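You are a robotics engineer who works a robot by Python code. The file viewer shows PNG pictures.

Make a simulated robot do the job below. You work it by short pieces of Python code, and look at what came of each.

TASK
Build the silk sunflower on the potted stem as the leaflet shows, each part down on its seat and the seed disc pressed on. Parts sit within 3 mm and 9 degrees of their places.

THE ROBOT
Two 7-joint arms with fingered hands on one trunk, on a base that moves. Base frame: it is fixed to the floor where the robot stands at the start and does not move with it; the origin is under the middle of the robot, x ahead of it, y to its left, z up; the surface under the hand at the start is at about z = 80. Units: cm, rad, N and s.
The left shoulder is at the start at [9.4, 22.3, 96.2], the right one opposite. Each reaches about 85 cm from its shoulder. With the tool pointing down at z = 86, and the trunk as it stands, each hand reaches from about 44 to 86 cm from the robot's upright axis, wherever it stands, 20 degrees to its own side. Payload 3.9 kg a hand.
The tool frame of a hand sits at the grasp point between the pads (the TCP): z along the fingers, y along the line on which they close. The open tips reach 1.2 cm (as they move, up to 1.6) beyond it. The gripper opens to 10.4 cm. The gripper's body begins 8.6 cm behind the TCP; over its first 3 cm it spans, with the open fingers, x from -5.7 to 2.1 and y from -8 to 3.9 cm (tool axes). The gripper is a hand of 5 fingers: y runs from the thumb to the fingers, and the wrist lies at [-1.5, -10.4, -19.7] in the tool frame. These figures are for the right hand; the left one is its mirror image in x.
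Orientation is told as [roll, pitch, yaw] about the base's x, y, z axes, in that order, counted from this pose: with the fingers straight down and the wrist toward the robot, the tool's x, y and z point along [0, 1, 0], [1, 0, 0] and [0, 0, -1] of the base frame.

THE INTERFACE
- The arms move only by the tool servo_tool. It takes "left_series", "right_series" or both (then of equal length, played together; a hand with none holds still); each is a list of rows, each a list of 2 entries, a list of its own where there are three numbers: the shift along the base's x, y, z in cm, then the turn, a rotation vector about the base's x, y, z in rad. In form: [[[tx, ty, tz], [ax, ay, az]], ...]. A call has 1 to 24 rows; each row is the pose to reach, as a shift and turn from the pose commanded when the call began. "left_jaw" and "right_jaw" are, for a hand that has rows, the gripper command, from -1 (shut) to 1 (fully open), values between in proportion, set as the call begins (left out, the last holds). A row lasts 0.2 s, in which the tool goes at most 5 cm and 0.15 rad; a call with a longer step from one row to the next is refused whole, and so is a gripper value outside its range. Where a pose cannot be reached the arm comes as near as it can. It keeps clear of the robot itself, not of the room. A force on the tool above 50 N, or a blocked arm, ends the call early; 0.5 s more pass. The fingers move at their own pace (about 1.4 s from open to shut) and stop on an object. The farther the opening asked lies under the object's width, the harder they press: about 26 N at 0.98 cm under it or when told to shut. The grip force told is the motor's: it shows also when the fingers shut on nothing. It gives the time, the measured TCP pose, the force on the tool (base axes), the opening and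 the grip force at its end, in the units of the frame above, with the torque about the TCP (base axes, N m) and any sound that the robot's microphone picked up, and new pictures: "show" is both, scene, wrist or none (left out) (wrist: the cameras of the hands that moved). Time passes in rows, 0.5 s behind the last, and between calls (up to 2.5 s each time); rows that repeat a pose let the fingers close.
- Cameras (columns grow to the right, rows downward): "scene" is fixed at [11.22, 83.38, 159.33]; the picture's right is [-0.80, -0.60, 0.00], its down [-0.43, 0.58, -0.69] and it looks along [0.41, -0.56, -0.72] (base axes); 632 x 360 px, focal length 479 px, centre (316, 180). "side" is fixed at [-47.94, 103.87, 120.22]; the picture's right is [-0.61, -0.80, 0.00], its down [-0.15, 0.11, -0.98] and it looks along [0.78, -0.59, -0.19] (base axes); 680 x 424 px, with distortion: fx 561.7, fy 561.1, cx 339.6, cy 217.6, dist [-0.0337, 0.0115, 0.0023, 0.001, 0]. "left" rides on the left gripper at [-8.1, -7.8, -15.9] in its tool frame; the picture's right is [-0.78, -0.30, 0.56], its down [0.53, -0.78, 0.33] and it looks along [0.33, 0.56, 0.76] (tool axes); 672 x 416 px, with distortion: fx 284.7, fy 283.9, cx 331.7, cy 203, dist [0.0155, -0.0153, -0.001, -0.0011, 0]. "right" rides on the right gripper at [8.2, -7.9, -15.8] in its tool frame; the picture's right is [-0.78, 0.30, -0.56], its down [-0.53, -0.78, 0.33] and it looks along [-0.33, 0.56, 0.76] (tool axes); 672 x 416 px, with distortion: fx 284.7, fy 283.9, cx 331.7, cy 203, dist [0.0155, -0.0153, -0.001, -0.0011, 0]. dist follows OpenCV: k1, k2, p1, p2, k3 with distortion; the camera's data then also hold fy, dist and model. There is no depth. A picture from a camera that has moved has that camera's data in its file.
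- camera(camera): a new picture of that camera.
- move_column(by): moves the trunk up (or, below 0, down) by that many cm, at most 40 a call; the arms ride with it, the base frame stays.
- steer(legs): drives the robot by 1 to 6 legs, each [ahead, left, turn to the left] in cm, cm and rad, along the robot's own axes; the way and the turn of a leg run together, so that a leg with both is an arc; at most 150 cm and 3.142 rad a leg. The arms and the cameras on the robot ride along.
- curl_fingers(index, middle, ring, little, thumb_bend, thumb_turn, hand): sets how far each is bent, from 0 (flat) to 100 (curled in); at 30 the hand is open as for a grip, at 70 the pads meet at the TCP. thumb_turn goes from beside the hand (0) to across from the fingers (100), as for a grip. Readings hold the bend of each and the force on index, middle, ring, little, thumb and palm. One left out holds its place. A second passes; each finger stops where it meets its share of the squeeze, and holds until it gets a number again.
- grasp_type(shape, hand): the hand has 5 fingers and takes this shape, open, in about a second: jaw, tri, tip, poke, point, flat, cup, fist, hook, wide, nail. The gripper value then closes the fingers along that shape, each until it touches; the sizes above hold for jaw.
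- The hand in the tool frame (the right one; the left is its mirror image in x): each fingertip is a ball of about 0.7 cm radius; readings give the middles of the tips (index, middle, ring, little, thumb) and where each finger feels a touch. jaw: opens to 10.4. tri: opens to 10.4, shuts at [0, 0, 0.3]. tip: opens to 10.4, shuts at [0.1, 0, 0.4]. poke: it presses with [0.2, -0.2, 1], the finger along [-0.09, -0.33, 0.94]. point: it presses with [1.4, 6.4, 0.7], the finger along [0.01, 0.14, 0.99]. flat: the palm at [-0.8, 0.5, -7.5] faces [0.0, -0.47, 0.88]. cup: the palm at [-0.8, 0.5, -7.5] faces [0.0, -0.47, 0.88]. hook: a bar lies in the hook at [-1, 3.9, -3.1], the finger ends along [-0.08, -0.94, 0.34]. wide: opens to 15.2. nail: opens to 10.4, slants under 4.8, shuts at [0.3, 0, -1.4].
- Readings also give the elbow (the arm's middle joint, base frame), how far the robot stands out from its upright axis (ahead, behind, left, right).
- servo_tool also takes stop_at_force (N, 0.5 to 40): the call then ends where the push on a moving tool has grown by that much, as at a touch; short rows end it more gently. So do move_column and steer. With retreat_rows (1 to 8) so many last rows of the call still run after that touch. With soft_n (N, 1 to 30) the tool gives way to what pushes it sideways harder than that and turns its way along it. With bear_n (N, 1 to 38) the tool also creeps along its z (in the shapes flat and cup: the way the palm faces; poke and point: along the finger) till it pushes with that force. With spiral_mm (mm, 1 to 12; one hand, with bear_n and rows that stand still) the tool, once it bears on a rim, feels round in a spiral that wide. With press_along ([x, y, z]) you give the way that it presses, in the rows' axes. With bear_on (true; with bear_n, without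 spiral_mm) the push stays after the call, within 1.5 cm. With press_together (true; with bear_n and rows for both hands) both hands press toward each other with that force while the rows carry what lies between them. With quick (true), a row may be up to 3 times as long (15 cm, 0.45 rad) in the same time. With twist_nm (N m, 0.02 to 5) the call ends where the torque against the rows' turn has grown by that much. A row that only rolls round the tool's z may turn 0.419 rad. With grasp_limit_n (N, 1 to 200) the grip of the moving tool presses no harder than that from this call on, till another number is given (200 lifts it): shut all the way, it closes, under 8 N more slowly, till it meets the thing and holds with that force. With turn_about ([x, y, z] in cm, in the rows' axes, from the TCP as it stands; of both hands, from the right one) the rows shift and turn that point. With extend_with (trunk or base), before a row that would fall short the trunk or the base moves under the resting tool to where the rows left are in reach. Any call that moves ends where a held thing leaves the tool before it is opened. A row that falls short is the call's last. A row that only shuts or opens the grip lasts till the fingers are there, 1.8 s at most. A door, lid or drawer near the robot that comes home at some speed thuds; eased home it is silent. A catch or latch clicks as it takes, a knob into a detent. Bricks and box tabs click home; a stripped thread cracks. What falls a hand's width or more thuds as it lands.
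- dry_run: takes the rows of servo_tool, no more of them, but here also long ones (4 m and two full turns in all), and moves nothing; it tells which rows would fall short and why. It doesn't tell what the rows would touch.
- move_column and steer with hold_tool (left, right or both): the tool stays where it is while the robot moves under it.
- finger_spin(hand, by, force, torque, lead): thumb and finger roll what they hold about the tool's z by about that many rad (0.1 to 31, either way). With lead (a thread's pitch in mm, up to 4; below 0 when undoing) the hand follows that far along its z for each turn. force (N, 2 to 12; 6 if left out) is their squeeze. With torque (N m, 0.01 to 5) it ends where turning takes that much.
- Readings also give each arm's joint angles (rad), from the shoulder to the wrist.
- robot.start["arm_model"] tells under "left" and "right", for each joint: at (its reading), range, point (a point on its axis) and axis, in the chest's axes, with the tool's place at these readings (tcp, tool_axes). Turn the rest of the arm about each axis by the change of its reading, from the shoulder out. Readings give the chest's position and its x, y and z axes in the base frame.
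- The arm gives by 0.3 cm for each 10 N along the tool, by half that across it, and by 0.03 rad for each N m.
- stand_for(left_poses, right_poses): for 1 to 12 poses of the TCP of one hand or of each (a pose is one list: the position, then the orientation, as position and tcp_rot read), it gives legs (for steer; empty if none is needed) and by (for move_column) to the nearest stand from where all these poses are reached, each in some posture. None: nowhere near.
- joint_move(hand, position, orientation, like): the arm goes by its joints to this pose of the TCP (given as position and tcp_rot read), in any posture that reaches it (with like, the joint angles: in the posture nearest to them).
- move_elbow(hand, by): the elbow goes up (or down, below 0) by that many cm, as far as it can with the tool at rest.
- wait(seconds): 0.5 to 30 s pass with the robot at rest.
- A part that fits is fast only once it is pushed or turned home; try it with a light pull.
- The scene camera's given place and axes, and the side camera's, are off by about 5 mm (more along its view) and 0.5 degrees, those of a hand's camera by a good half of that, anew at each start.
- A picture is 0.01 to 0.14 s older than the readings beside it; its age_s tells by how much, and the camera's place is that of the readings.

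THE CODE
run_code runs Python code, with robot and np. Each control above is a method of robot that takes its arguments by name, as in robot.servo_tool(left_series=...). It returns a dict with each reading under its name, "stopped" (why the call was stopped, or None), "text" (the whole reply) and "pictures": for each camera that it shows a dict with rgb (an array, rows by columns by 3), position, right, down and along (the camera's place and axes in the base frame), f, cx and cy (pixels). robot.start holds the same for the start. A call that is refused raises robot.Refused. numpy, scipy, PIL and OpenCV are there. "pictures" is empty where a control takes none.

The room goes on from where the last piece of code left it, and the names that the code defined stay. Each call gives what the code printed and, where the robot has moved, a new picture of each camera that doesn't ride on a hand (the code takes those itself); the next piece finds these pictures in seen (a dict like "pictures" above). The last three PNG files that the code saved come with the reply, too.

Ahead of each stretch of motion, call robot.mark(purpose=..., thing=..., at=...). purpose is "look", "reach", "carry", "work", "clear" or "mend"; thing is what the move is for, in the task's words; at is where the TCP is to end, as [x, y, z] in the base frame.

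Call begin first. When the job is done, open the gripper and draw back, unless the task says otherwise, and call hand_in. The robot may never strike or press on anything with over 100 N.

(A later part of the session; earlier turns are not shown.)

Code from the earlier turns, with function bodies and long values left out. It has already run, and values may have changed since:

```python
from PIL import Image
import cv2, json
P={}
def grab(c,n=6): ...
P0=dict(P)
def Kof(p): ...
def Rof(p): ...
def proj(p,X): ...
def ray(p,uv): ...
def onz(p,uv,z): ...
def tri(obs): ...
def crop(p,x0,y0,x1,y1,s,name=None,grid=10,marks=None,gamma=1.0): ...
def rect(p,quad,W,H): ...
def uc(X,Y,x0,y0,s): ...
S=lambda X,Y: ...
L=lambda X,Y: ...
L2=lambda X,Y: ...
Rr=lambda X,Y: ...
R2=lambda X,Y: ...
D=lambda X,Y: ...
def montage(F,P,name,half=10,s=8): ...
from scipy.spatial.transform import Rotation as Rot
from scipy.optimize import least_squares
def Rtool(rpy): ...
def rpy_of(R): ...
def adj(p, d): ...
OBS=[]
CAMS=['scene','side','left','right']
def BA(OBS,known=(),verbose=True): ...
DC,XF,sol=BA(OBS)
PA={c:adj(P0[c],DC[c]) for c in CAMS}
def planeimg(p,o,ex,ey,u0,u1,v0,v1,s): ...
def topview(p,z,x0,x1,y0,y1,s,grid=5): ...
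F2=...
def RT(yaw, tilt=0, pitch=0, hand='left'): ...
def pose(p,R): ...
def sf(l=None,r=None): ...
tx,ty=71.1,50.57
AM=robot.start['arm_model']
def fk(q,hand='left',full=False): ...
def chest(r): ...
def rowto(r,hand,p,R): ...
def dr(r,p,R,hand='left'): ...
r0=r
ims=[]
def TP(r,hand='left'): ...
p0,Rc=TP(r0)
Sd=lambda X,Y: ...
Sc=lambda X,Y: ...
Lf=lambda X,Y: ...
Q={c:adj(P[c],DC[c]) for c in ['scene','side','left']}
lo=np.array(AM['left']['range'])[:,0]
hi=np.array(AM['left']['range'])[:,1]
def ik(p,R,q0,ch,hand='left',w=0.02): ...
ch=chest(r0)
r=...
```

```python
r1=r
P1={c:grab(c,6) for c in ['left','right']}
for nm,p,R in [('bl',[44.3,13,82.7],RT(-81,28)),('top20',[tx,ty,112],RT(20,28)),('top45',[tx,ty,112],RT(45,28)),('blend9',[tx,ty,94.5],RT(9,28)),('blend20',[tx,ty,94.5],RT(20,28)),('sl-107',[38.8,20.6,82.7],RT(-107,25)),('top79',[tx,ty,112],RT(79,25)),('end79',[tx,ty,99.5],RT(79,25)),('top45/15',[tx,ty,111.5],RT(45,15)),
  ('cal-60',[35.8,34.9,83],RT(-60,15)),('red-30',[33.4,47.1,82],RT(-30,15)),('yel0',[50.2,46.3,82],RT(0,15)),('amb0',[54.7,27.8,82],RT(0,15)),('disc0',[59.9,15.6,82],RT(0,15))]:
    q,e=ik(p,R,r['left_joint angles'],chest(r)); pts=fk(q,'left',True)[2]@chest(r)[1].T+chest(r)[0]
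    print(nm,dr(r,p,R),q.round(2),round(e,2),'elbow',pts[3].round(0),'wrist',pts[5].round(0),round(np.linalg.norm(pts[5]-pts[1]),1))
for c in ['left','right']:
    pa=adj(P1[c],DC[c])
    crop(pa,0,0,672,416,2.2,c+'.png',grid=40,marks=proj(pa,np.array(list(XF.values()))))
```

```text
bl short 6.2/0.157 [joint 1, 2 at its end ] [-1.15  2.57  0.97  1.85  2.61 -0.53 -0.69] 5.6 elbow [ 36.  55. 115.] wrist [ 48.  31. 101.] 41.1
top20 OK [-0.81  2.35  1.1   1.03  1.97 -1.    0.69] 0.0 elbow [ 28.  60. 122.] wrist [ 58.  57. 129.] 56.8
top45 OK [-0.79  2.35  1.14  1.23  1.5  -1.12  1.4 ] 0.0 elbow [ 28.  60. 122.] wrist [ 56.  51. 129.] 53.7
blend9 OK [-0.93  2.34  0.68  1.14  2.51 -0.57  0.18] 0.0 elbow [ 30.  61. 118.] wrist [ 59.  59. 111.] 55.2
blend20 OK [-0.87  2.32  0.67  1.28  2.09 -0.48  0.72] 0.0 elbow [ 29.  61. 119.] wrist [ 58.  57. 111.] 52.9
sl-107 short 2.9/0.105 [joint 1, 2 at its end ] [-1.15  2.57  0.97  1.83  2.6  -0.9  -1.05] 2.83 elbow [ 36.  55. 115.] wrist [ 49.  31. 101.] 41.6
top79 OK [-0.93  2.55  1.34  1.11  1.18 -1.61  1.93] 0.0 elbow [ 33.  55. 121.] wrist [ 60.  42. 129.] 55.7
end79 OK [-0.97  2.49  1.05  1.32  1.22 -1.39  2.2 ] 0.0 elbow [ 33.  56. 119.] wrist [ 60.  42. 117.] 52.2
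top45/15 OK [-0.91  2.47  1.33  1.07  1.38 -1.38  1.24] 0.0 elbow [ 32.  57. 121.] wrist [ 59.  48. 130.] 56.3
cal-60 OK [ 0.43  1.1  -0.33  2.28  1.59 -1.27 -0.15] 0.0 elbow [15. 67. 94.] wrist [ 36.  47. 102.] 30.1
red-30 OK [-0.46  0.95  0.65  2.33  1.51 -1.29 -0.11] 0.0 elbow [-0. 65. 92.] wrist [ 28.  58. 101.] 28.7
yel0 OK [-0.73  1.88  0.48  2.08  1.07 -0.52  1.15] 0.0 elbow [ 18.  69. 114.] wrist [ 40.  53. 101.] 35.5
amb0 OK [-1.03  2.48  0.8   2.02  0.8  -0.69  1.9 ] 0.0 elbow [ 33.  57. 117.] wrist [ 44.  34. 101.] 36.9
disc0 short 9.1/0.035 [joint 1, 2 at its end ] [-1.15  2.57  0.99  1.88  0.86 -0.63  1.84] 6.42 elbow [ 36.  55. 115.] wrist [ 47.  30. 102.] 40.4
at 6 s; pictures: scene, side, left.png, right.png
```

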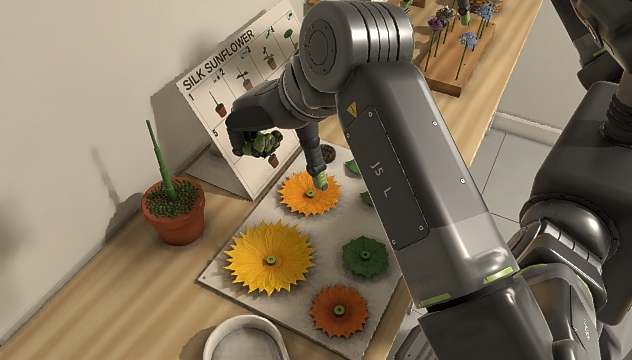

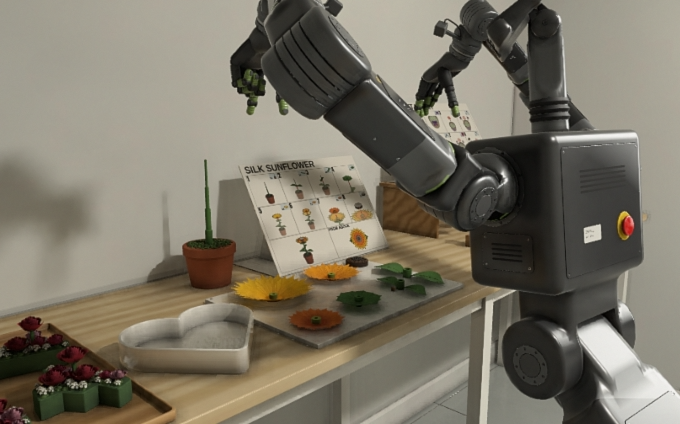

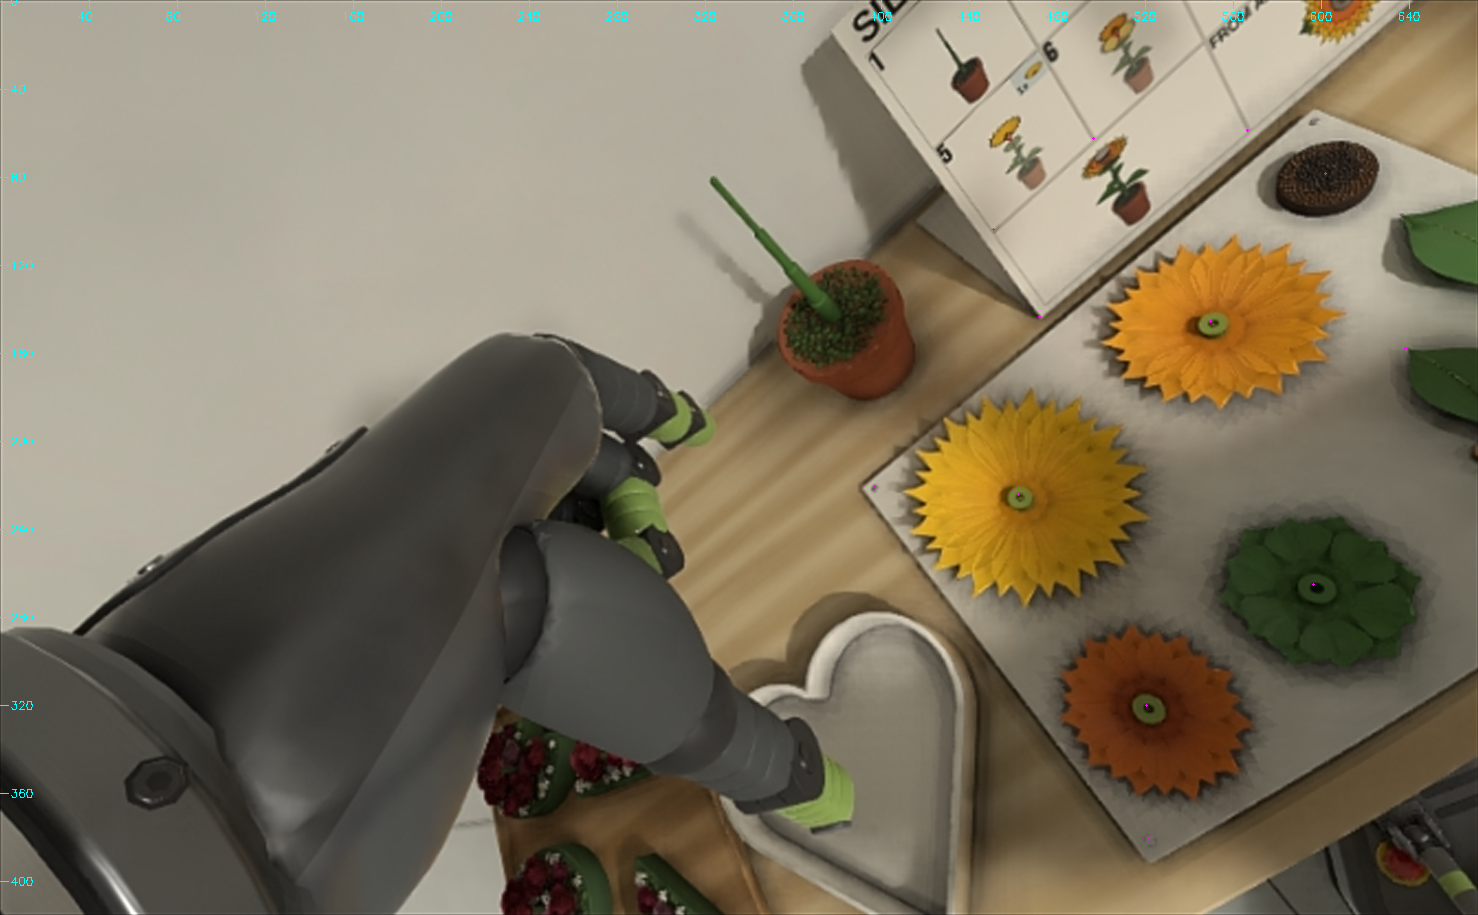

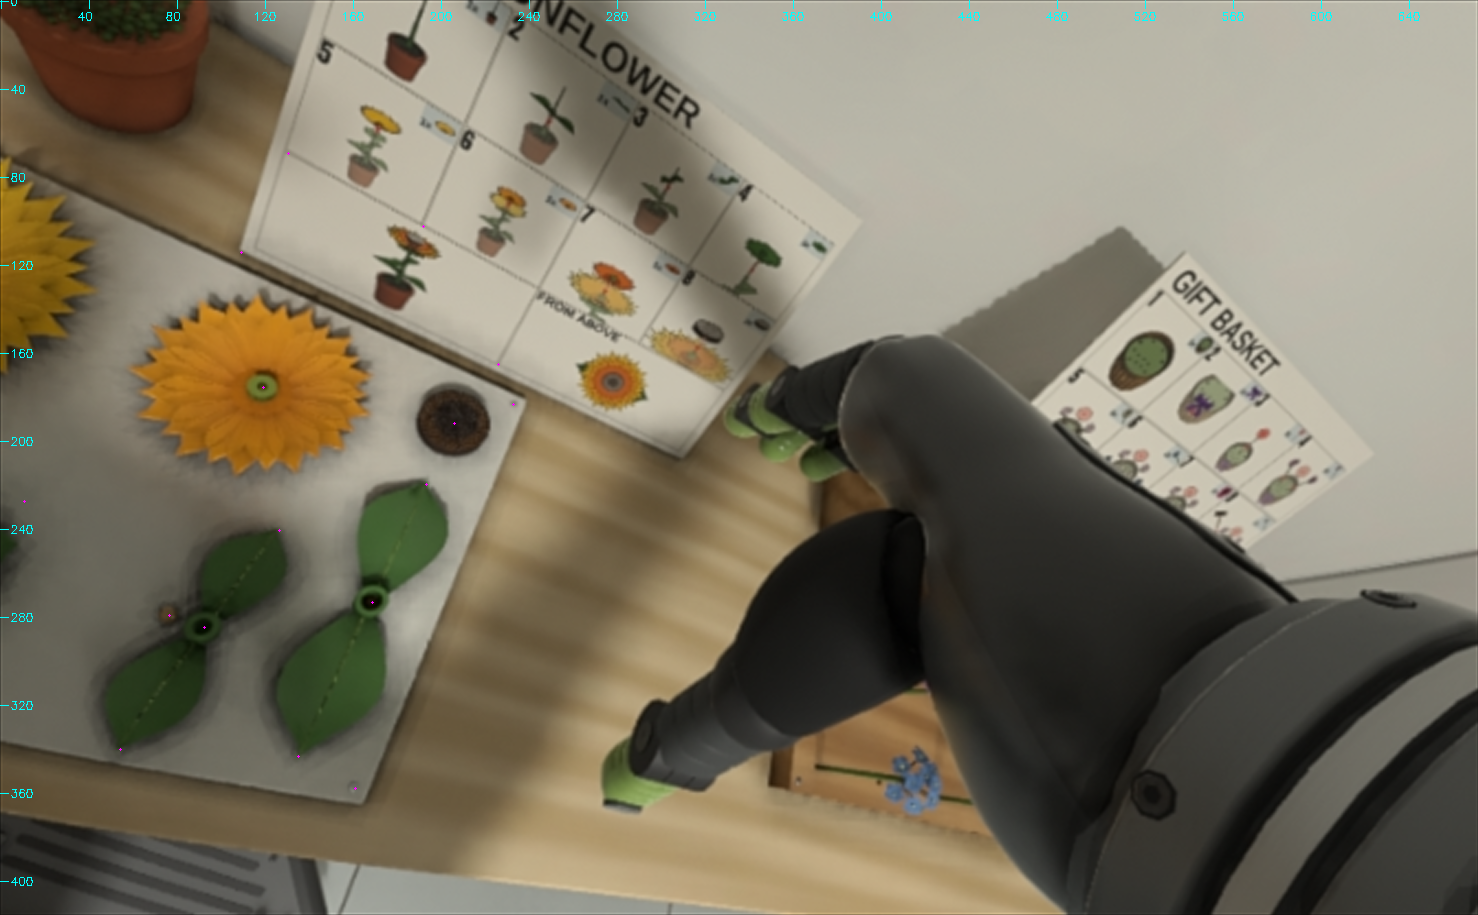

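```python
print(robot.dry_run(left_series=[rowto(r,'left',[44.3,13,82.7],RT(-81,28))])['text'])
rng=np.random.default_rng(0)
def ikall(p,R,ch,n=40):
    out=[]
    for i in range(n):
        q0=lo+(hi-lo)*rng.random(7)
        cp,cR=ch; pl=cR.T@(np.array(p)-cp); Rl=cR.T@R
        def f(q):
            pp,RR=fk(q); return np.concatenate([pp-pl,20*Rot.from_matrix(RR@Rl.T).as_rotvec()])
        s=least_squares(f,q0,bounds=(lo,hi),max_nfev=60)
        if np.linalg.norm(s.fun)<0.05: out.append(s.x)
    return out
keys={'bl':([44.3,13,82.7],RT(-81,28)),'top30':([tx,ty,112],RT(30,28)),'end9':([tx,ty,94.5],RT(9,28)),'sl':([38.8,20.6,82.7],RT(-107,25)),'top79':([tx,ty,112],RT(79,25)),'top45/15':([tx,ty,111.5],RT(45,15)),'disc':([59.9,15.6,82],RT(-30,15))}
ch=chest(r)
for k,(p,R) in keys.items():
    sols=ikall(p,R,ch,40); sols=[q for q in sols if q[1]<1.57 and q[0]>0]
    sols.sort(key=lambda q:-q[1])
    print(k)
    for q in sols[::max(1,len(sols)//6)]:
        pts=fk(q,'left',True)[2]@ch[1].T+ch[0]; print('   ',q.round(2),'elbow',pts[3].round(0))
```

```text
left hand would fall short: row 1 (row 1: joint 1, 2 at its end (1 is at the shoulder); short by 6.2 cm and 0.157 rad; another posture of the arm reaches the last pose; with extend_with the robot looks for a place from which the rows are in reach)
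left fingertips at the last pose, as now bent (base frame): [[45.0, 7.0, 82.7], [47.1, 13.7, 86.6], [48.8, 14.2, 86.6], [50.1, 14.5, 86.7], [43.1, 18.7, 82.7]]
bl
    [ 1.52  0.47 -1.58  1.56 -1.05  1.02  2.78] elbow [ 38.  51. 102.]
    [ 1.37  0.45 -1.38  1.56 -1.21  1.14  2.84] elbow [37. 51. 99.]
    [ 1.25  0.42 -1.2   1.56 -1.34  1.26  2.88] elbow [36. 50. 95.]
    [ 1.17  0.39 -1.08  1.57  1.71 -1.35 -0.25] elbow [36. 49. 93.]
    [ 0.91  0.17 -0.64  1.56  1.37 -1.71 -0.26] elbow [32. 42. 86.]
    [ 2.15  0.12 -2.57  1.56 -2.83 -0.73 -1.28] elbow [ 38.  41. 121.]
    [ 0.79 -0.04 -0.37  1.56 -2.03  1.95  2.8 ] elbow [30. 36. 83.]
top30
    [ 2.14  0.85 -1.64  1.14 -1.62  1.17 -2.13] elbow [ 29.  61. 118.]
    [ 1.88  0.82 -1.15  1.14 -1.9   1.36 -2.17] elbow [ 32.  61. 113.]
    [ 2.44  0.77 -2.23  1.14 -1.25  0.93 -2.17] elbow [ 27.  60. 124.]
    [ 2.58  0.66 -2.56  1.14 -0.94  0.79 -2.27] elbow [ 27.  57. 127.]
    [ 1.59  0.59 -0.42  1.14  0.73 -1.65  0.78] elbow [ 36.  56. 107.]
    [ 1.53  0.41 -0.09  1.14  0.42 -1.76  0.61] elbow [ 38.  51. 105.]
    [ 2.28 -0.21  1.9   1.14 -1.52 -1.17 -0.27] elbow [ 36.  33. 125.]
end9
    [ 1.84  0.94 -1.71  1.14 -1.28  0.81 -2.7 ] elbow [ 29.  63. 111.]
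    [ 1.56  0.92 -1.21  1.14 -1.58  0.99 -2.67] elbow [ 30.  63. 106.]
    [ 1.42  0.87 -0.93  1.14  1.41 -1.1   0.47] elbow [ 30.  62. 103.]
    [ 1.34  0.82 -0.74  1.14  1.3  -1.18  0.45] elbow [ 31.  61. 101.]
    [ 2.21  0.81 -2.44  1.14 -0.65  0.57 -2.95] elbow [ 30.  61. 118.]
    [2.25 0.12 2.56 1.14 1.42 0.89 2.27] elbow [ 37.  43. 124.]
    [ 2.25  0.12  2.56  1.14 -1.72 -0.89 -0.88] elbow [ 37.  43. 124.]
    [2.24 0.1  2.51 1.14 1.46 0.92 2.26] elbow [ 37.  42. 123.]
    [ 1.81 -0.15  1.65  1.14 -0.91 -1.43 -0.73] elbow [ 41.  35. 111.]
sl
    [ 1.31  0.55 -1.3   1.69  1.98 -1.45 -0.64] elbow [35. 54. 98.]
    [ 1.77  0.53 -1.91  1.69  2.4  -1.11 -0.9 ] elbow [ 37.  53. 109.]
    [ 1.21  0.51 -1.15  1.69  1.9  -1.55 -0.6 ] elbow [35. 53. 95.]
    [ 1.2   0.51 -1.14  1.69 -1.25  1.56  2.54] elbow [35. 53. 95.]
    [ 0.99  0.38 -0.82  1.69  1.69 -1.8  -0.55] elbow [33. 49. 89.]
    [ 0.95  0.35 -0.76  1.69  1.65 -1.86 -0.54] elbow [32. 48. 88.]
    [ 0.94  0.33 -0.74  1.69  1.63 -1.88 -0.54] elbow [32. 48. 87.]
top79
    [ 2.1   0.6  -1.59  1.11 -2.12  1.7  -1.26] elbow [ 34.  55. 119.]
    [ 1.97  0.59 -1.32  1.11  0.82 -1.8   1.81] elbow [ 35.  55. 116.]
    [ 1.82  0.54 -1.01  1.11 -2.57  1.89 -1.45] elbow [ 37.  53. 113.]
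    [ 1.63  0.35 -0.48  1.11  0.04 -1.98  1.41] elbow [ 39.  48. 107.]
    [ 1.58  0.22 -0.22  1.11 -0.27 -1.96  1.24] elbow [ 40.  45. 106.]
    [ 1.56  0.08  0.01  1.11  2.6   1.9  -2.04] elbow [ 41.  41. 105.]
    [ 1.64 -0.21  0.53  1.11  2.05  1.67 -2.27] elbow [ 41.  32. 108.]
    [ 1.71 -0.3   0.75  1.11  1.85  1.55 -2.32] elbow [ 40.  30. 110.]
top45/15
    [ 2.05  0.68 -1.44  1.07 -2.01  1.53 -1.95] elbow [ 33.  57. 117.]
    [ 1.76  0.57 -0.81  1.07  0.68 -1.74  1.02] elbow [ 36.  55. 111.]
    [ 2.5   0.54 -2.44  1.07  1.85 -1.1   1.23] elbow [ 29.  54. 128.]
    [ 2.53  0.5  -2.53  1.07  1.93 -1.05  1.21] elbow [ 29.  53. 129.]
    [ 1.68  0.49 -0.58  1.07  0.47 -1.81  0.92] elbow [ 38.  53. 109.]
    [ 2.54  0.49 -2.56  1.07 -1.18  1.04 -1.94] elbow [ 29.  53. 129.]
    [ 2.54  0.49 -2.56  1.07 -1.18  1.04 -1.94] elbow [ 29.  53. 129.]
    [ 1.61  0.36 -0.29  1.07  0.17 -1.86  0.77] elbow [ 39.  49. 107.]
    [ 1.59  0.19  0.02  1.07 -0.17 -1.86  0.58] elbow [ 40.  44. 107.]
    [ 2.22 -0.33  1.79  1.07 -1.83 -1.11  0.11] elbow [ 36.  29. 123.]
disc
    [ 1.5   0.49 -1.51  1.55 -1.92  0.86 -2.46] elbow [ 38.  52. 102.]
    [ 1.18  0.4  -1.03  1.55  1.   -1.15  0.52] elbow [36. 49. 94.]
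    [ 1.14  0.38 -0.97  1.55 -2.17  1.19 -2.65] elbow [35. 49. 92.]
    [ 2.14  0.2  -2.51  1.55 -1.1   0.14 -2.55] elbow [ 38.  43. 120.]
    [ 2.15  0.18 -2.54  1.55  2.18 -0.12  0.48] elbow [ 38.  43. 121.]
    [ 2.16  0.16 -2.56  1.55 -0.84  0.1  -2.77] elbow [ 38.  42. 121.]
    [ 0.81 -0.09 -0.27  1.55  0.45 -1.6   0.02] elbow [30. 35. 84.]
at 6 s; pictures: scene, side
```

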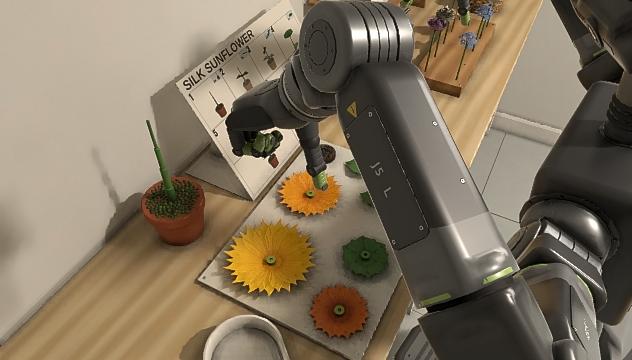

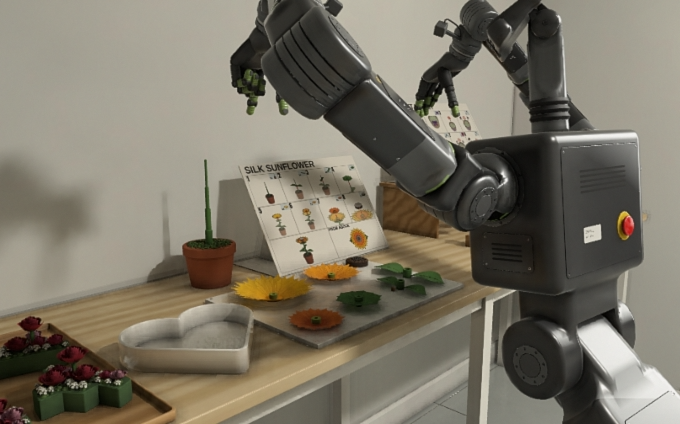

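```python
pg=np.array([44.34,13.03,90.5]); Rb=RT(-81,28)
qg,e=ik(pg,Rb,[1.7,0.5,-1.65,1.6,2.1,-1.1,-0.36],ch); print(qg.round(2),e)
qa=np.array(r['left_joint angles'])
for s in np.linspace(0,1,11):
    q=qa+(qg-qa)*s; p,R,pts,_=fk(q,'left',True); p=ch[1]@p+ch[0]; R=ch[1]@R; pts=pts@ch[1].T+ch[0]
    print(round(s,1),'tcp',p.round(0),'z',R[:,2].round(2),'cam',(p+R@[-8.1,-7.8,-15.9]).round(0),'wrist',pts[5].round(0),'elbow',pts[3].round(0))
```

```text
[ 1.69  0.48 -1.58  1.6   2.21 -1.07 -0.3 ] 1.7486474030598695e-06
0.0 tcp [ 40.  53. 120.] z [ 0. -0. -1.] cam [ 32.  45. 136.] wrist [ 29.  54. 140.] elbow [  5.  66. 125.]
0.1 tcp [ 40.  56. 117.] z [-0.01 -0.18 -0.98] cam [ 32.  51. 134.] wrist [ 30.  61. 136.] elbow [  5.  69. 120.]
0.2 tcp [ 42.  56. 112.] z [-0.04 -0.33 -0.94] cam [ 34.  55. 130.] wrist [ 32.  65. 130.] elbow [  7.  70. 115.]
0.3 tcp [ 44.  55. 108.] z [-0.08 -0.46 -0.88] cam [ 36.  57. 125.] wrist [ 36.  67. 124.] elbow [  9.  71. 110.]
0.4 tcp [ 47.  51. 104.] z [-0.15 -0.55 -0.82] cam [ 39.  56. 121.] wrist [ 40.  66. 119.] elbow [ 13.  71. 106.]
0.5 tcp [ 49.  45. 101.] z [-0.24 -0.59 -0.77] cam [ 42.  53. 118.] wrist [ 45.  62. 114.] elbow [ 17.  69. 103.]
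0.6 tcp [50. 38. 98.] z [-0.33 -0.57 -0.75] cam [ 45.  47. 115.] wrist [ 49.  57. 111.] elbow [ 22.  67. 102.]
0.7 tcp [50. 31. 97.] z [-0.42 -0.51 -0.75] cam [ 46.  41. 113.] wrist [ 52.  49. 109.] elbow [ 27.  64. 101.]
0.8 tcp [49. 23. 95.] z [-0.48 -0.4  -0.78] cam [ 47.  34. 112.] wrist [ 54.  41. 108.] elbow [ 32.  60. 102.]
0.9 tcp [47. 17. 93.] z [-0.5  -0.25 -0.83] cam [ 45.  27. 110.] wrist [ 54.  33. 108.] elbow [ 36.  56. 105.]
1.0 tcp [44. 13. 91.] z [-0.46 -0.07 -0.88] cam [ 43.  21. 108.] wrist [ 53.  25. 107.] elbow [ 38.  51. 108.]
at 6 s; pictures: none, as the robot has not moved
```

```python
robot.mark(purpose='reach',thing='large leaf pair',at=[44.3,13.0,82.6])
r=robot.joint_move(hand='left',position=[float(v) for v in pg],orientation=[float(v) for v in rpy_of(Rb)],like=[float(v) for v in qg])
def show(r):
    print('stop:',r['stopped'],'| t',r['time'],'pos',r['left_position'],'rot',r['left_tcp_rot'],'F',r['left_wrist_force'],'T',r['left_ft_torque'])
    print('  w',r['left_gripper_width'],'grip',r['left_finger_force'],'ff',r['left_finger forces'],'idx',r['left_fingertips'][0],'thumb',r['left_fingertips'][4],'q',r['left_joint angles'],'elbow',r['left_elbow'])
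    for l in r['text'].split('\n'):
        if not l.startswith(('left_','right_','time','trunk t','robot x','stands','chest')) or 'touch' in l: print('  >',l)
show(r); r2=r
P2={c:grab(c,6) for c in ['left','right']}
pa=adj(P2['left'],DC['left'])
crop(pa,0,0,672,416,2.2,'a.png',grid=40,marks=proj(pa,np.array(list(XF.values()))))
```

```text
stop: None | t 11.3 pos [44.34, 12.99, 90.45] rot [-0.489, 0.002, -1.413] F [0.6, 0.3, 0.0] T [-0.06, 0.0, -0.01]
  w 10.39 grip 0.0 ff [0.0, 0.1, 0.0, 0.1, 0.0, 0.0] idx [0.02, 5.75, 0.21] thumb [0.04, -5.97, 0.21] q [1.696, 0.482, -1.576, 1.616, 2.203, -1.07, -0.281] elbow [38.47, 51.69, 107.59]
at 11 s; pictures: scene, side, a.png
```

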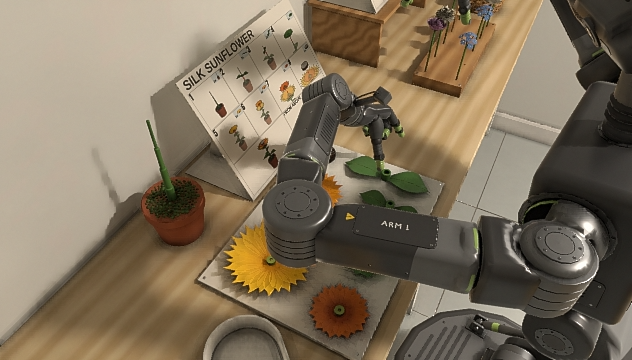

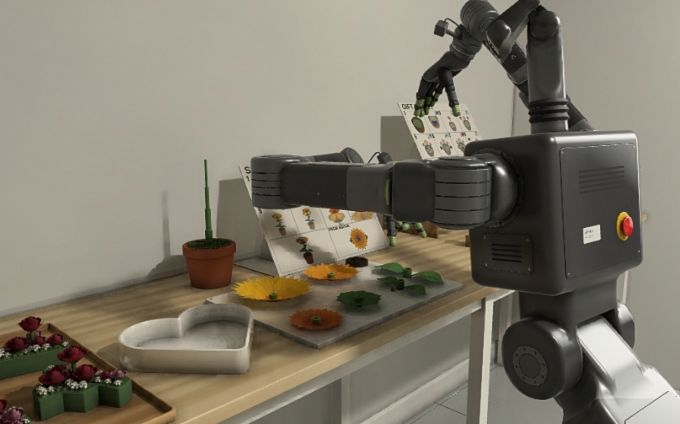

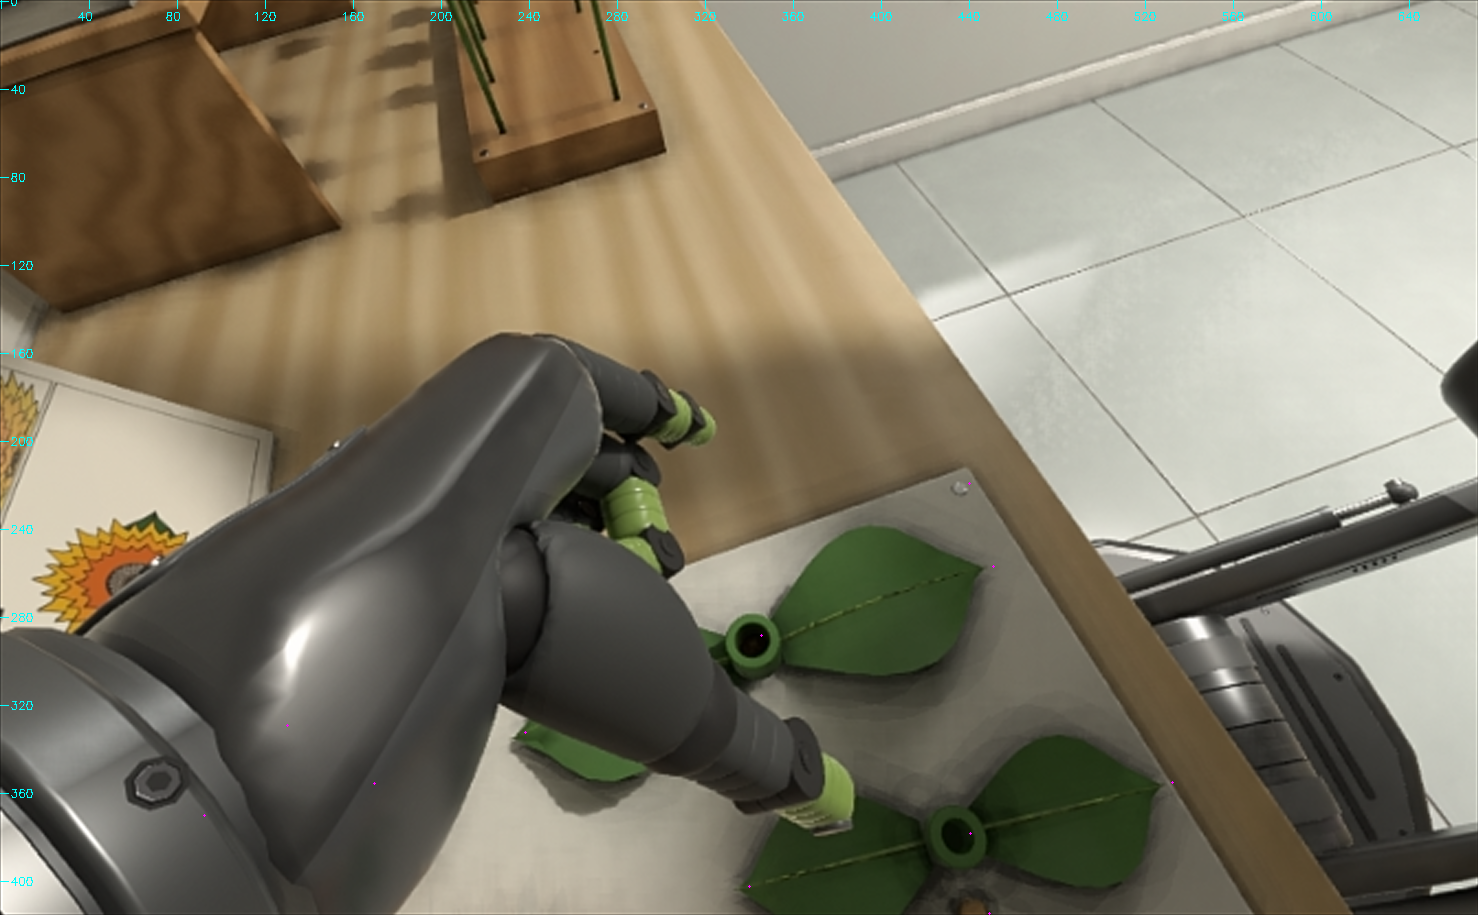

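```python
from scipy.ndimage import map_coordinates, gaussian_filter
from scipy.optimize import minimize
def samp(img,uv): return map_coordinates(img,[uv[:,1],uv[:,0]],order=3,mode='nearest',prefilter=False)
from scipy.ndimage import spline_filter
def chan(p,w=(0.2,0.8,0)):
    a=p.get('f32',p['rgb']).astype(float); return spline_filter(np.log(a@np.array(w)+12),3)
def circ(X,r,n=48,nrm=None,arc=None):
    t=np.linspace(0,2*np.pi,n,endpoint=False) if arc is None else np.radians(np.linspace(arc[0],arc[1],n))
    e1=np.array([1.,0,0]); e2=np.array([0,1.,0])
    if nrm is not None:
        e1=e1-nrm*(e1@nrm); e1/=np.linalg.norm(e1); e2=np.cross(nrm,e1)
    return X+r*(np.cos(t)[:,None]*e1+np.sin(t)[:,None]*e2)
def fitbore(pa,X,rb,span=0.6,I=None):
    I=chan(pa) if I is None else I
    px=np.linalg.norm(X-pa['position'])/pa['f']; dl=min(max(0.7*px,0.06),0.13)
    def sc(d,r_=rb):
        C=X+[d[0],d[1],0]; a=samp(I,proj(pa,circ(C,r_+dl)))-samp(I,proj(pa,circ(C,r_-dl)))
        return -np.mean(np.sign(a)*np.sqrt(np.abs(a)+0.02))
    g=np.arange(-span,span+1e-6,0.1); best=min(((sc((a,b)),a,b) for a in g for b in g))
    s=minimize(sc,best[1:],method='Nelder-Mead',options=dict(xatol=0.002,fatol=1e-5,initial_simplex=np.array(best[1:])+np.array([[0,0],[.05,0],[0,.05]])))
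    C=X+[s.x[0],s.x[1],0]; return C,proj(pa,C)[0],-s.fun
def tile(pa,C,rs,half=1.8,s=60,label=''):
    im=planeimg(pa,C,np.array([0,-1.,0]),np.array([-1.,0,0]),-half,half,-half,half,s)
    im=np.ascontiguousarray((255*(im/255.)**0.6).astype(np.uint8)); c=int(half*s)
    for r_ in rs:
        for t in np.linspace(0,2*np.pi,24,endpoint=False): cv2.circle(im,(int(round(c+r_*s*np.cos(t))),int(round(c+r_*s*np.sin(t)))),0,(255,0,255),-1)
    cv2.circle(im,(c,c),1,(255,0,255),-1); cv2.putText(im,label,(2,12),cv2.FONT_HERSHEY_SIMPLEX,0.45,(0,255,255),1)
    return im
def grid_(tiles,name,n=7):
    while len(tiles)%n: tiles.append(np.zeros_like(tiles[0]))
    Image.fromarray(np.vstack([np.hstack(tiles[i:i+n]) for i in range(0,len(tiles),n)])).save(name)
RB={'yellow':0.35,'amber':0.35,'red':0.35,'calyx':0.35,'sleaf':0.5,'bleaf':0.66}
RO={'yellow':0.9,'amber':0.9,'red':0.95,'calyx':0.9,'sleaf':0.9,'bleaf':1.05}
OBS=[o for o in OBS if not (o[0] in RB and o[1] in('left','right'))]
tl=[]
for nm,c,p,ks in [('0','left',P0['left'],list(RB)),('0','right',P0['right'],['amber','sleaf','bleaf']),('1','left',P1['left'],['yellow','amber','red','calyx']),('1','right',P1['right'],['amber','sleaf','bleaf']),('2','left',P2['left'],['sleaf','bleaf'])]:
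    pa=adj(p,DC[c]); I=chan(pa)
    for k in ks:
        C,uv,s_=fitbore(pa,XF[k],RB[k],0.6 if nm=='2' else 0.3,I); tl.append(tile(pa,C,[RB[k],RO[k]],label=nm+c+k)); OBS.append((k,c,p,uv,0.25))
        print(nm,c,k,(C-XF[k]).round(2),round(s_,2))
grid_(tl,'a.png',6)
# other features, for picking by eye
def tiles_at(items,name,half=12,s=8,n=6):
    tl=[]
    for lab,p,uv in items:
        u,v=int(round(uv[0])),int(round(uv[1]))
        t=crop(p,u-half,v-half,u+half,v+half,s,grid=4,gamma=0.7); cv2.putText(t,lab,(40,t.shape[0]-5),cv2.FONT_HERSHEY_SIMPLEX,0.45,(255,0,0),1); tl.append(t)
    grid_(tl,name,n)
it=[]
for nm,c,p,ks in [('1','left',P1['left'],['tip','lf2','lf3','lf4','sc1','sc2','sc4']),('1','right',P1['right'],['lf2','lf3','lf4','sc2','sc3']),('2','left',P2['left'],['sc3'])]:
    for k in ks: it.append((nm+c+k,p,proj(adj(p,DC[c]),XF[k])[0]))
tiles_at(it,'b.png',half=12,s=12,n=5)
```

```text
0 left yellow [0.03 0.04 0.  ] 0.52
0 left amber [ 0.   -0.01  0.  ] 0.74
0 left red [-0.    0.02  0.  ] 0.82
0 left calyx [-0.    0.01  0.  ] 0.99
0 left sleaf [ 0.01 -0.01  0.  ] 1.1
0 left bleaf [0.03 0.02 0.  ] 1.13
0 right amber [0.02 0.02 0.  ] 0.73
0 right sleaf [0.01 0.04 0.  ] 0.98
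0 right bleaf [0.05 0.02 0.  ] 0.96
1 left yellow [-0.28  0.    0.  ] 0.7
1 left amber [-0.25 -0.02  0.  ] 0.78
1 left red [-0.23  0.    0.  ] 0.92
1 left calyx [-0.24 -0.    0.  ] 1.05
1 right amber [0.03 0.14 0.  ] 0.69
1 right sleaf [0.02 0.13 0.  ] 0.85
1 right bleaf [0.04 0.09 0.  ] 0.98
2 left sleaf [0.42 0.02 0.  ] 0.92
2 left bleaf [0.37 0.11 0.  ] 1.11
at 11 s; pictures: a.png, b.png
```

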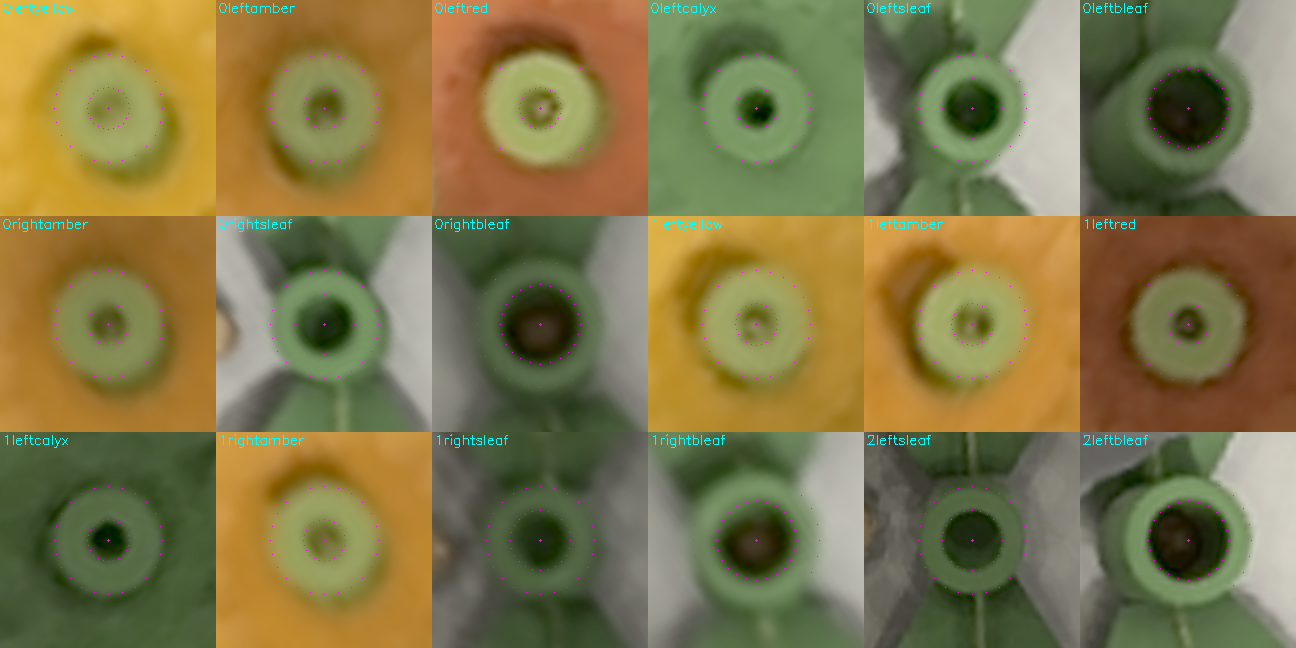

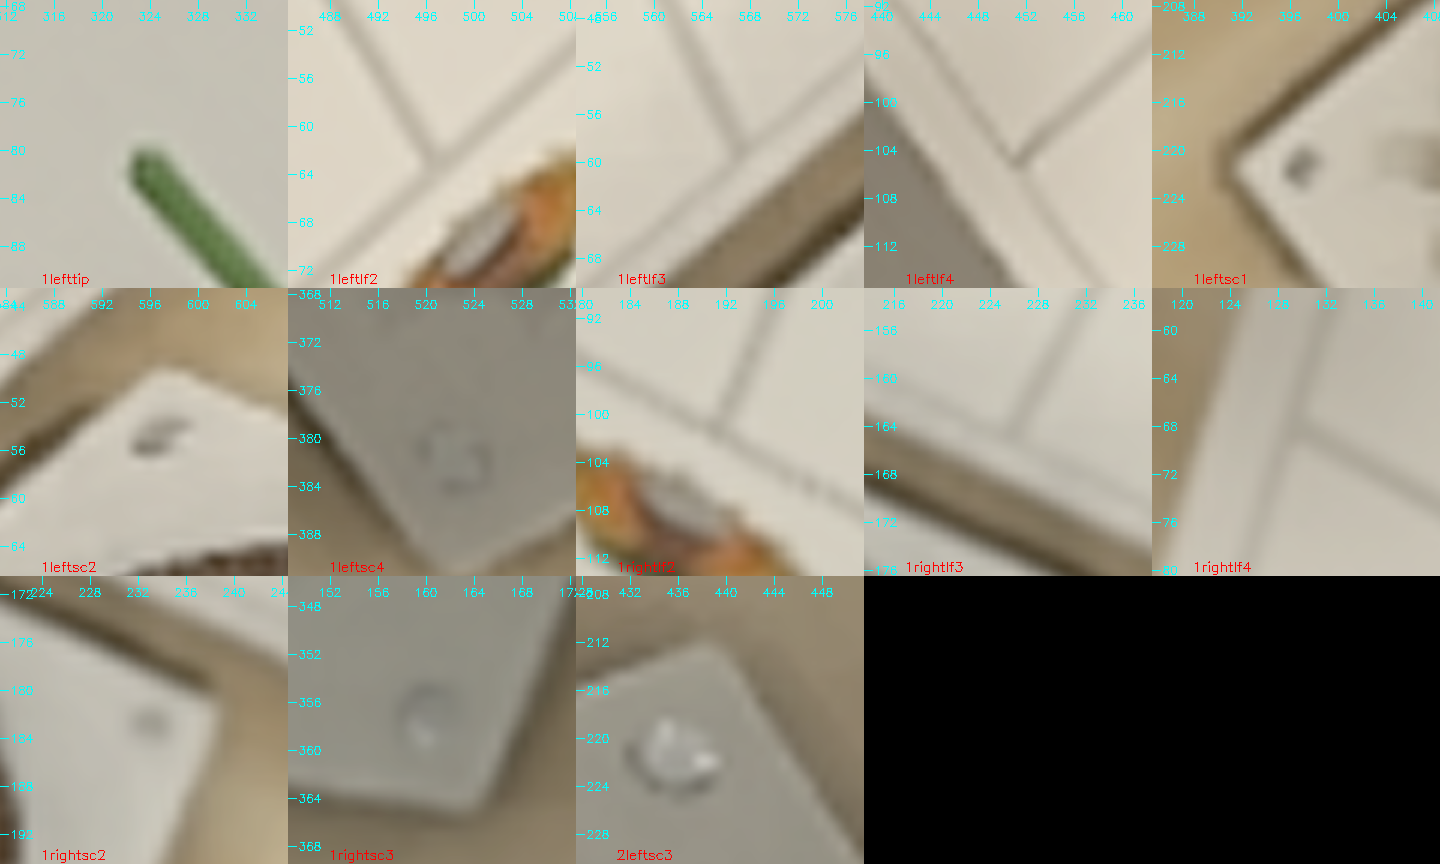

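```python
for k,uv in {'tip':(324.0,81.5),'lf2':(496.5,63.0),'lf3':(567.6,59.2),'lf4':(451.2,105.3),'sc1':(397.3,221.3),'sc2':(597.0,54.5),'sc4':(522.2,381.6)}.items(): OBS.append((k,'left',P1['left'],np.array(uv),0.6 if k.startswith('sc') else 0.3))
for k,uv in {'lf2':(191.3,101.5),'lf3':(225.8,165.0),'lf4':(129.2,68.3),'sc2':(233,182.5),'sc3':(160.2,357.3)}.items(): OBS.append((k,'right',P1['right'],np.array(uv),0.6 if k.startswith('sc') else 0.3))
OBS.append(('sc3','left',P2['left'],np.array((435.7,221.0)),0.6))
def fproj(p,o,R,X):
    Xc=(X-o)@R.T; x=Xc[:,0]/Xc[:,2]; y=Xc[:,1]/Xc[:,2]; k=p.get('dist',np.zeros(5)); r2=x*x+y*y
    g=1+k[0]*r2+k[1]*r2*r2+k[4]*r2**3
    xd=x*g+2*k[2]*x*y+k[3]*(r2+2*x*x); yd=y*g+k[2]*(r2+2*y*y)+2*k[3]*x*y
    return np.stack([p['f']*xd+p['cx'],p.get('fy',p['f'])*yd+p['cy']],1)
def BA2(OBS,verbose=True,prior=None):
    names=sorted(set(o[0] for o in OBS)); pics=[]; 
    for o in OBS:
        if not any(o[2] is q[1] for q in pics): pics.append((o[1],o[2]))
    G=[]
    for c,p in pics:
        os_=[o for o in OBS if o[2] is p]; U,_,Vt=np.linalg.svd(Rof(p))
        G.append((CAMS.index(c),p,U@Vt,np.array([names.index(o[0]) for o in os_]),np.array([o[3] for o in os_]),np.array([o[4] for o in os_])[:,None]))
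    X0=[XF[n] if n in XF else tri([(o[2],o[3]) for o in OBS if o[0]==n])[0] for n in names]; nX=3*len(names)
    x0=np.concatenate([np.zeros(24),np.ravel(X0),np.zeros(6*len(G))])
    sg=np.array([[.5,.5,.8,.009,.009,.009]]*2+[[.3,.3,.4,.005,.005,.005]]*2).ravel()
    def f(x):
        d=x[:24].reshape(4,6); X=x[24:24+nX].reshape(-1,3); e=x[24+nX:].reshape(-1,6); r=[x[:24]/sg]
        for i,(ci,p,R,idx,uv,s) in enumerate(G):
            r.append(e[i]/(np.array([.04,.04,.04,.0012,.0012,.0012]) if ci>=2 else 1e-4))
            dd=d[ci]+e[i]; o=p['position']+R.T@dd[:3]; R2_=cv2.Rodrigues(dd[3:])[0].T@R
            r.append(((fproj(p,o,R2_,X[idx])-uv)/s).ravel())
        if prior: r.append(prior(d,dict(zip(names,X))))
        return np.concatenate(r)
    s=least_squares(f,x0,loss='soft_l1',f_scale=2.0,x_scale='jac')
    sd=np.sqrt(np.diag(np.linalg.inv(s.jac.T@s.jac)))
    d=dict(zip(CAMS,s.x[:24].reshape(4,6))); X=dict(zip(names,s.x[24:24+nX].reshape(-1,3)))
    if verbose:
        for i,c in enumerate(CAMS): print(c,d[c].round(4),sd[6*i:6*i+6].round(3))
        for i,n in enumerate(names):
            if not n.startswith(('lf','sc')) or verbose>1: print(n,X[n].round(2),sd[24+3*i:27+3*i].round(2))
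        print('rms',np.sqrt(np.mean(s.fun**2)))
    return d,X,s
DC,X_,sol=BA2(OBS,2); XF.update(X_)
print(sol.x[-6*7:].reshape(-1,6).round(4))
pa=adj(P2['left'],DC['left']); p2,R2t=TP(r2)
print('hub from this view',fitbore(pa,XF['bleaf'],0.66,0.3)[0])
ft=[p2+R2t@np.array(r2['left_fingertips'][i]) for i in (0,4)]
crop(pa,280,160,420,400,5,'a.png',marks=proj(pa,np.array(ft)),gamma=0.7)
```

```text
scene [-0.1578 -0.1372 -0.6311 -0.0039 -0.0046 -0.0069] [0.294 0.292 0.282 0.003 0.003 0.003]
side [ 4.638e-01  3.292e-01  1.615e-01 -4.000e-04 -2.000e-04  4.700e-03] [0.318 0.36  0.405 0.003 0.003 0.004]
left [ 0.1173  0.0503  0.6066 -0.0007 -0.0015  0.0037] [0.153 0.171 0.177 0.003 0.003 0.002]
right [ 0.4542  0.0688 -0.08    0.0019  0.001  -0.0042] [0.237 0.179 0.176 0.003 0.004 0.003]
amber [54.96 27.71 81.68] [0.15 0.12 0.3 ]
bleaf [44.61 12.83 82.62] [0.12 0.11 0.3 ]
calyx [35.97 34.79 82.74] [0.11 0.11 0.28]
lf1 [64.52 36.09 80.02] [0.21 0.16 0.36]
lf2 [70.91 25.97 88.43] [0.2  0.15 0.32]
lf3 [68.18 15.32 80.82] [0.2  0.15 0.34]
lf4 [69.25 35.81 88.39] [0.19 0.15 0.31]
peg [38.95 22.59 81.46] [0.11 0.1  0.29]
red [33.48 47.08 81.75] [0.12 0.13 0.27]
sc1 [58.38 56.69 80.62] [0.2  0.19 0.33]
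sc2 [65.53 12.23 80.74] [0.22 0.16 0.38]
sc3 [33.78  6.9  80.41] [0.13 0.13 0.34]
sc4 [26.62 51.59 80.55] [0.13 0.15 0.32]
sleaf [39.   20.39 82.58] [0.11 0.09 0.29]
tip [ 71.48  50.67 108.8 ] [0.2  0.18 0.29]
yellow [50.39 46.28 81.74] [0.14 0.14 0.3 ]
rms 0.5536456597728134
[[-0.     -0.     -0.     -0.     -0.     -0.    ]
 [ 0.      0.      0.     -0.     -0.      0.    ]
 [ 0.0152  0.0352  0.0013 -0.001   0.0014 -0.0003]
 [-0.0014 -0.0078 -0.0095  0.0008 -0.0005 -0.0002]
 [-0.0112 -0.0238  0.0153  0.0008 -0.0017  0.0004]
 [ 0.0079  0.009   0.0087 -0.0007  0.0005  0.    ]
 [-0.0018 -0.0085 -0.0116  0.0001  0.0001  0.0001]]
hub from this view [44.60038438 12.84471565 82.61517083]
at 11 s; pictures: a.png
```

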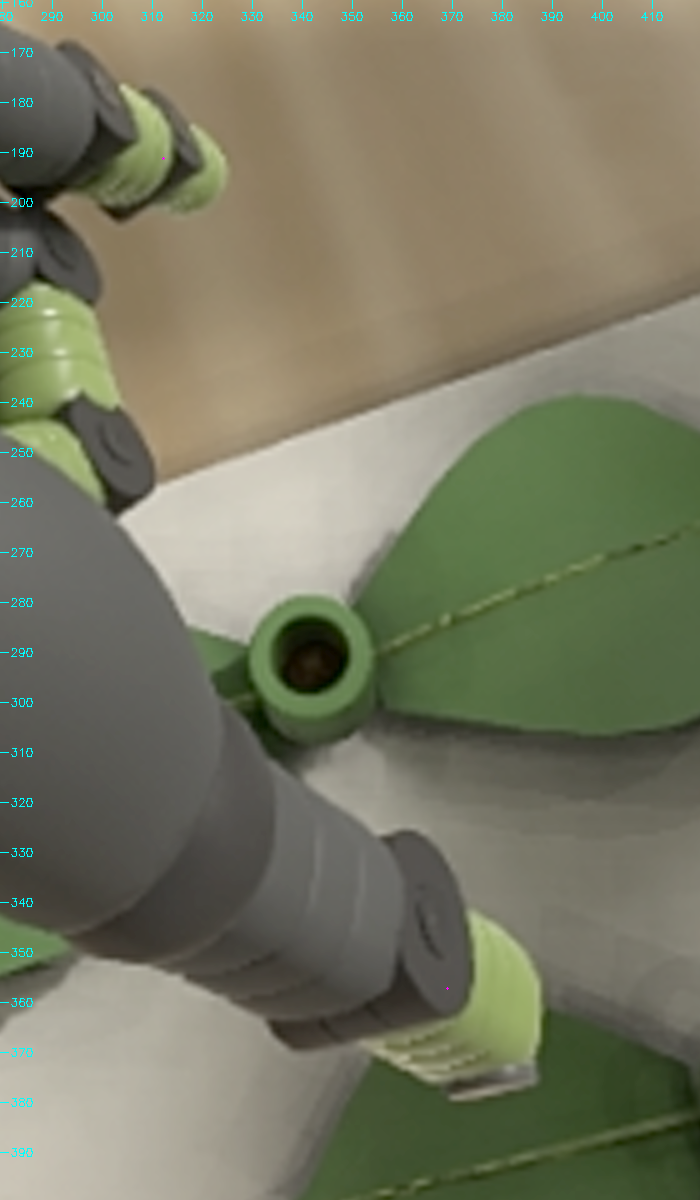

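```python
PA={c:adj(P0[c],DC[c]) for c in CAMS}
for k,o in F2.items():
    X,res=tri([(PA[c],o[c]) for c in o]); XF[k]=X; print(k,X.round(2))
ims=[]
for k,a,b in [('bleaf','bt1','bt2'),('sleaf','st1','st2')]:
    e=XF[a]-XF[b]; e[2]=0; e/=np.linalg.norm(e); print(k,np.degrees(np.arctan2(e[1],e[0])))
    for pa in [PA['scene'],PA['left'],PA['side']]:
        im=planeimg(pa,np.array([XF[k][0],XF[k][1],85]),-e,np.array([0,0,-1.]),-11,11,0,6,40)
        im=np.ascontiguousarray((255*(im/255.)**0.55).astype(np.uint8))
        for z in range(80,85):
            Y=int((85-z)*40); im[Y,::8]=(0,0,255); cv2.putText(im,str(z),(2,Y+4),cv2.FONT_HERSHEY_SIMPLEX,0.4,(0,0,255),1)
        for x in range(-10,11): im[:8,int((x+11)*40)]=(0,0,255)
        ims.append(im)
Image.fromarray(np.hstack([np.vstack(ims[:3]),np.vstack(ims[3:])])).save('a.png')
p0_,R0_=TP(robot.start,'left'); p0r,R0r=TP(robot.start,'right')
ft=[p0_+R0_@np.array(v) for v in robot.start['left_fingertips']]+[p0r+R0r@np.array(v) for v in robot.start['right_fingertips']]
a=crop(PA['side'],300,130,470,180,8,marks=proj(PA['side'],np.array(ft)),gamma=0.7)
b=crop(PA['scene'],300,130,470,195,8,marks=proj(PA['scene'],np.array(ft)),gamma=0.7)
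Image.fromarray(np.vstack([a,b])).save('b.png')
```

```text
bt1 [54.73 14.42 81.05]
bt2 [34.38 11.2  80.88]
st1 [46.56 20.76 80.99]
st2 [31.56 19.96 81.09]
disc [60.28 15.45 81.99]
bleaf 8.99527487178527
sleaf 3.02060588564959
at 11 s; pictures: a.png, b.png
```

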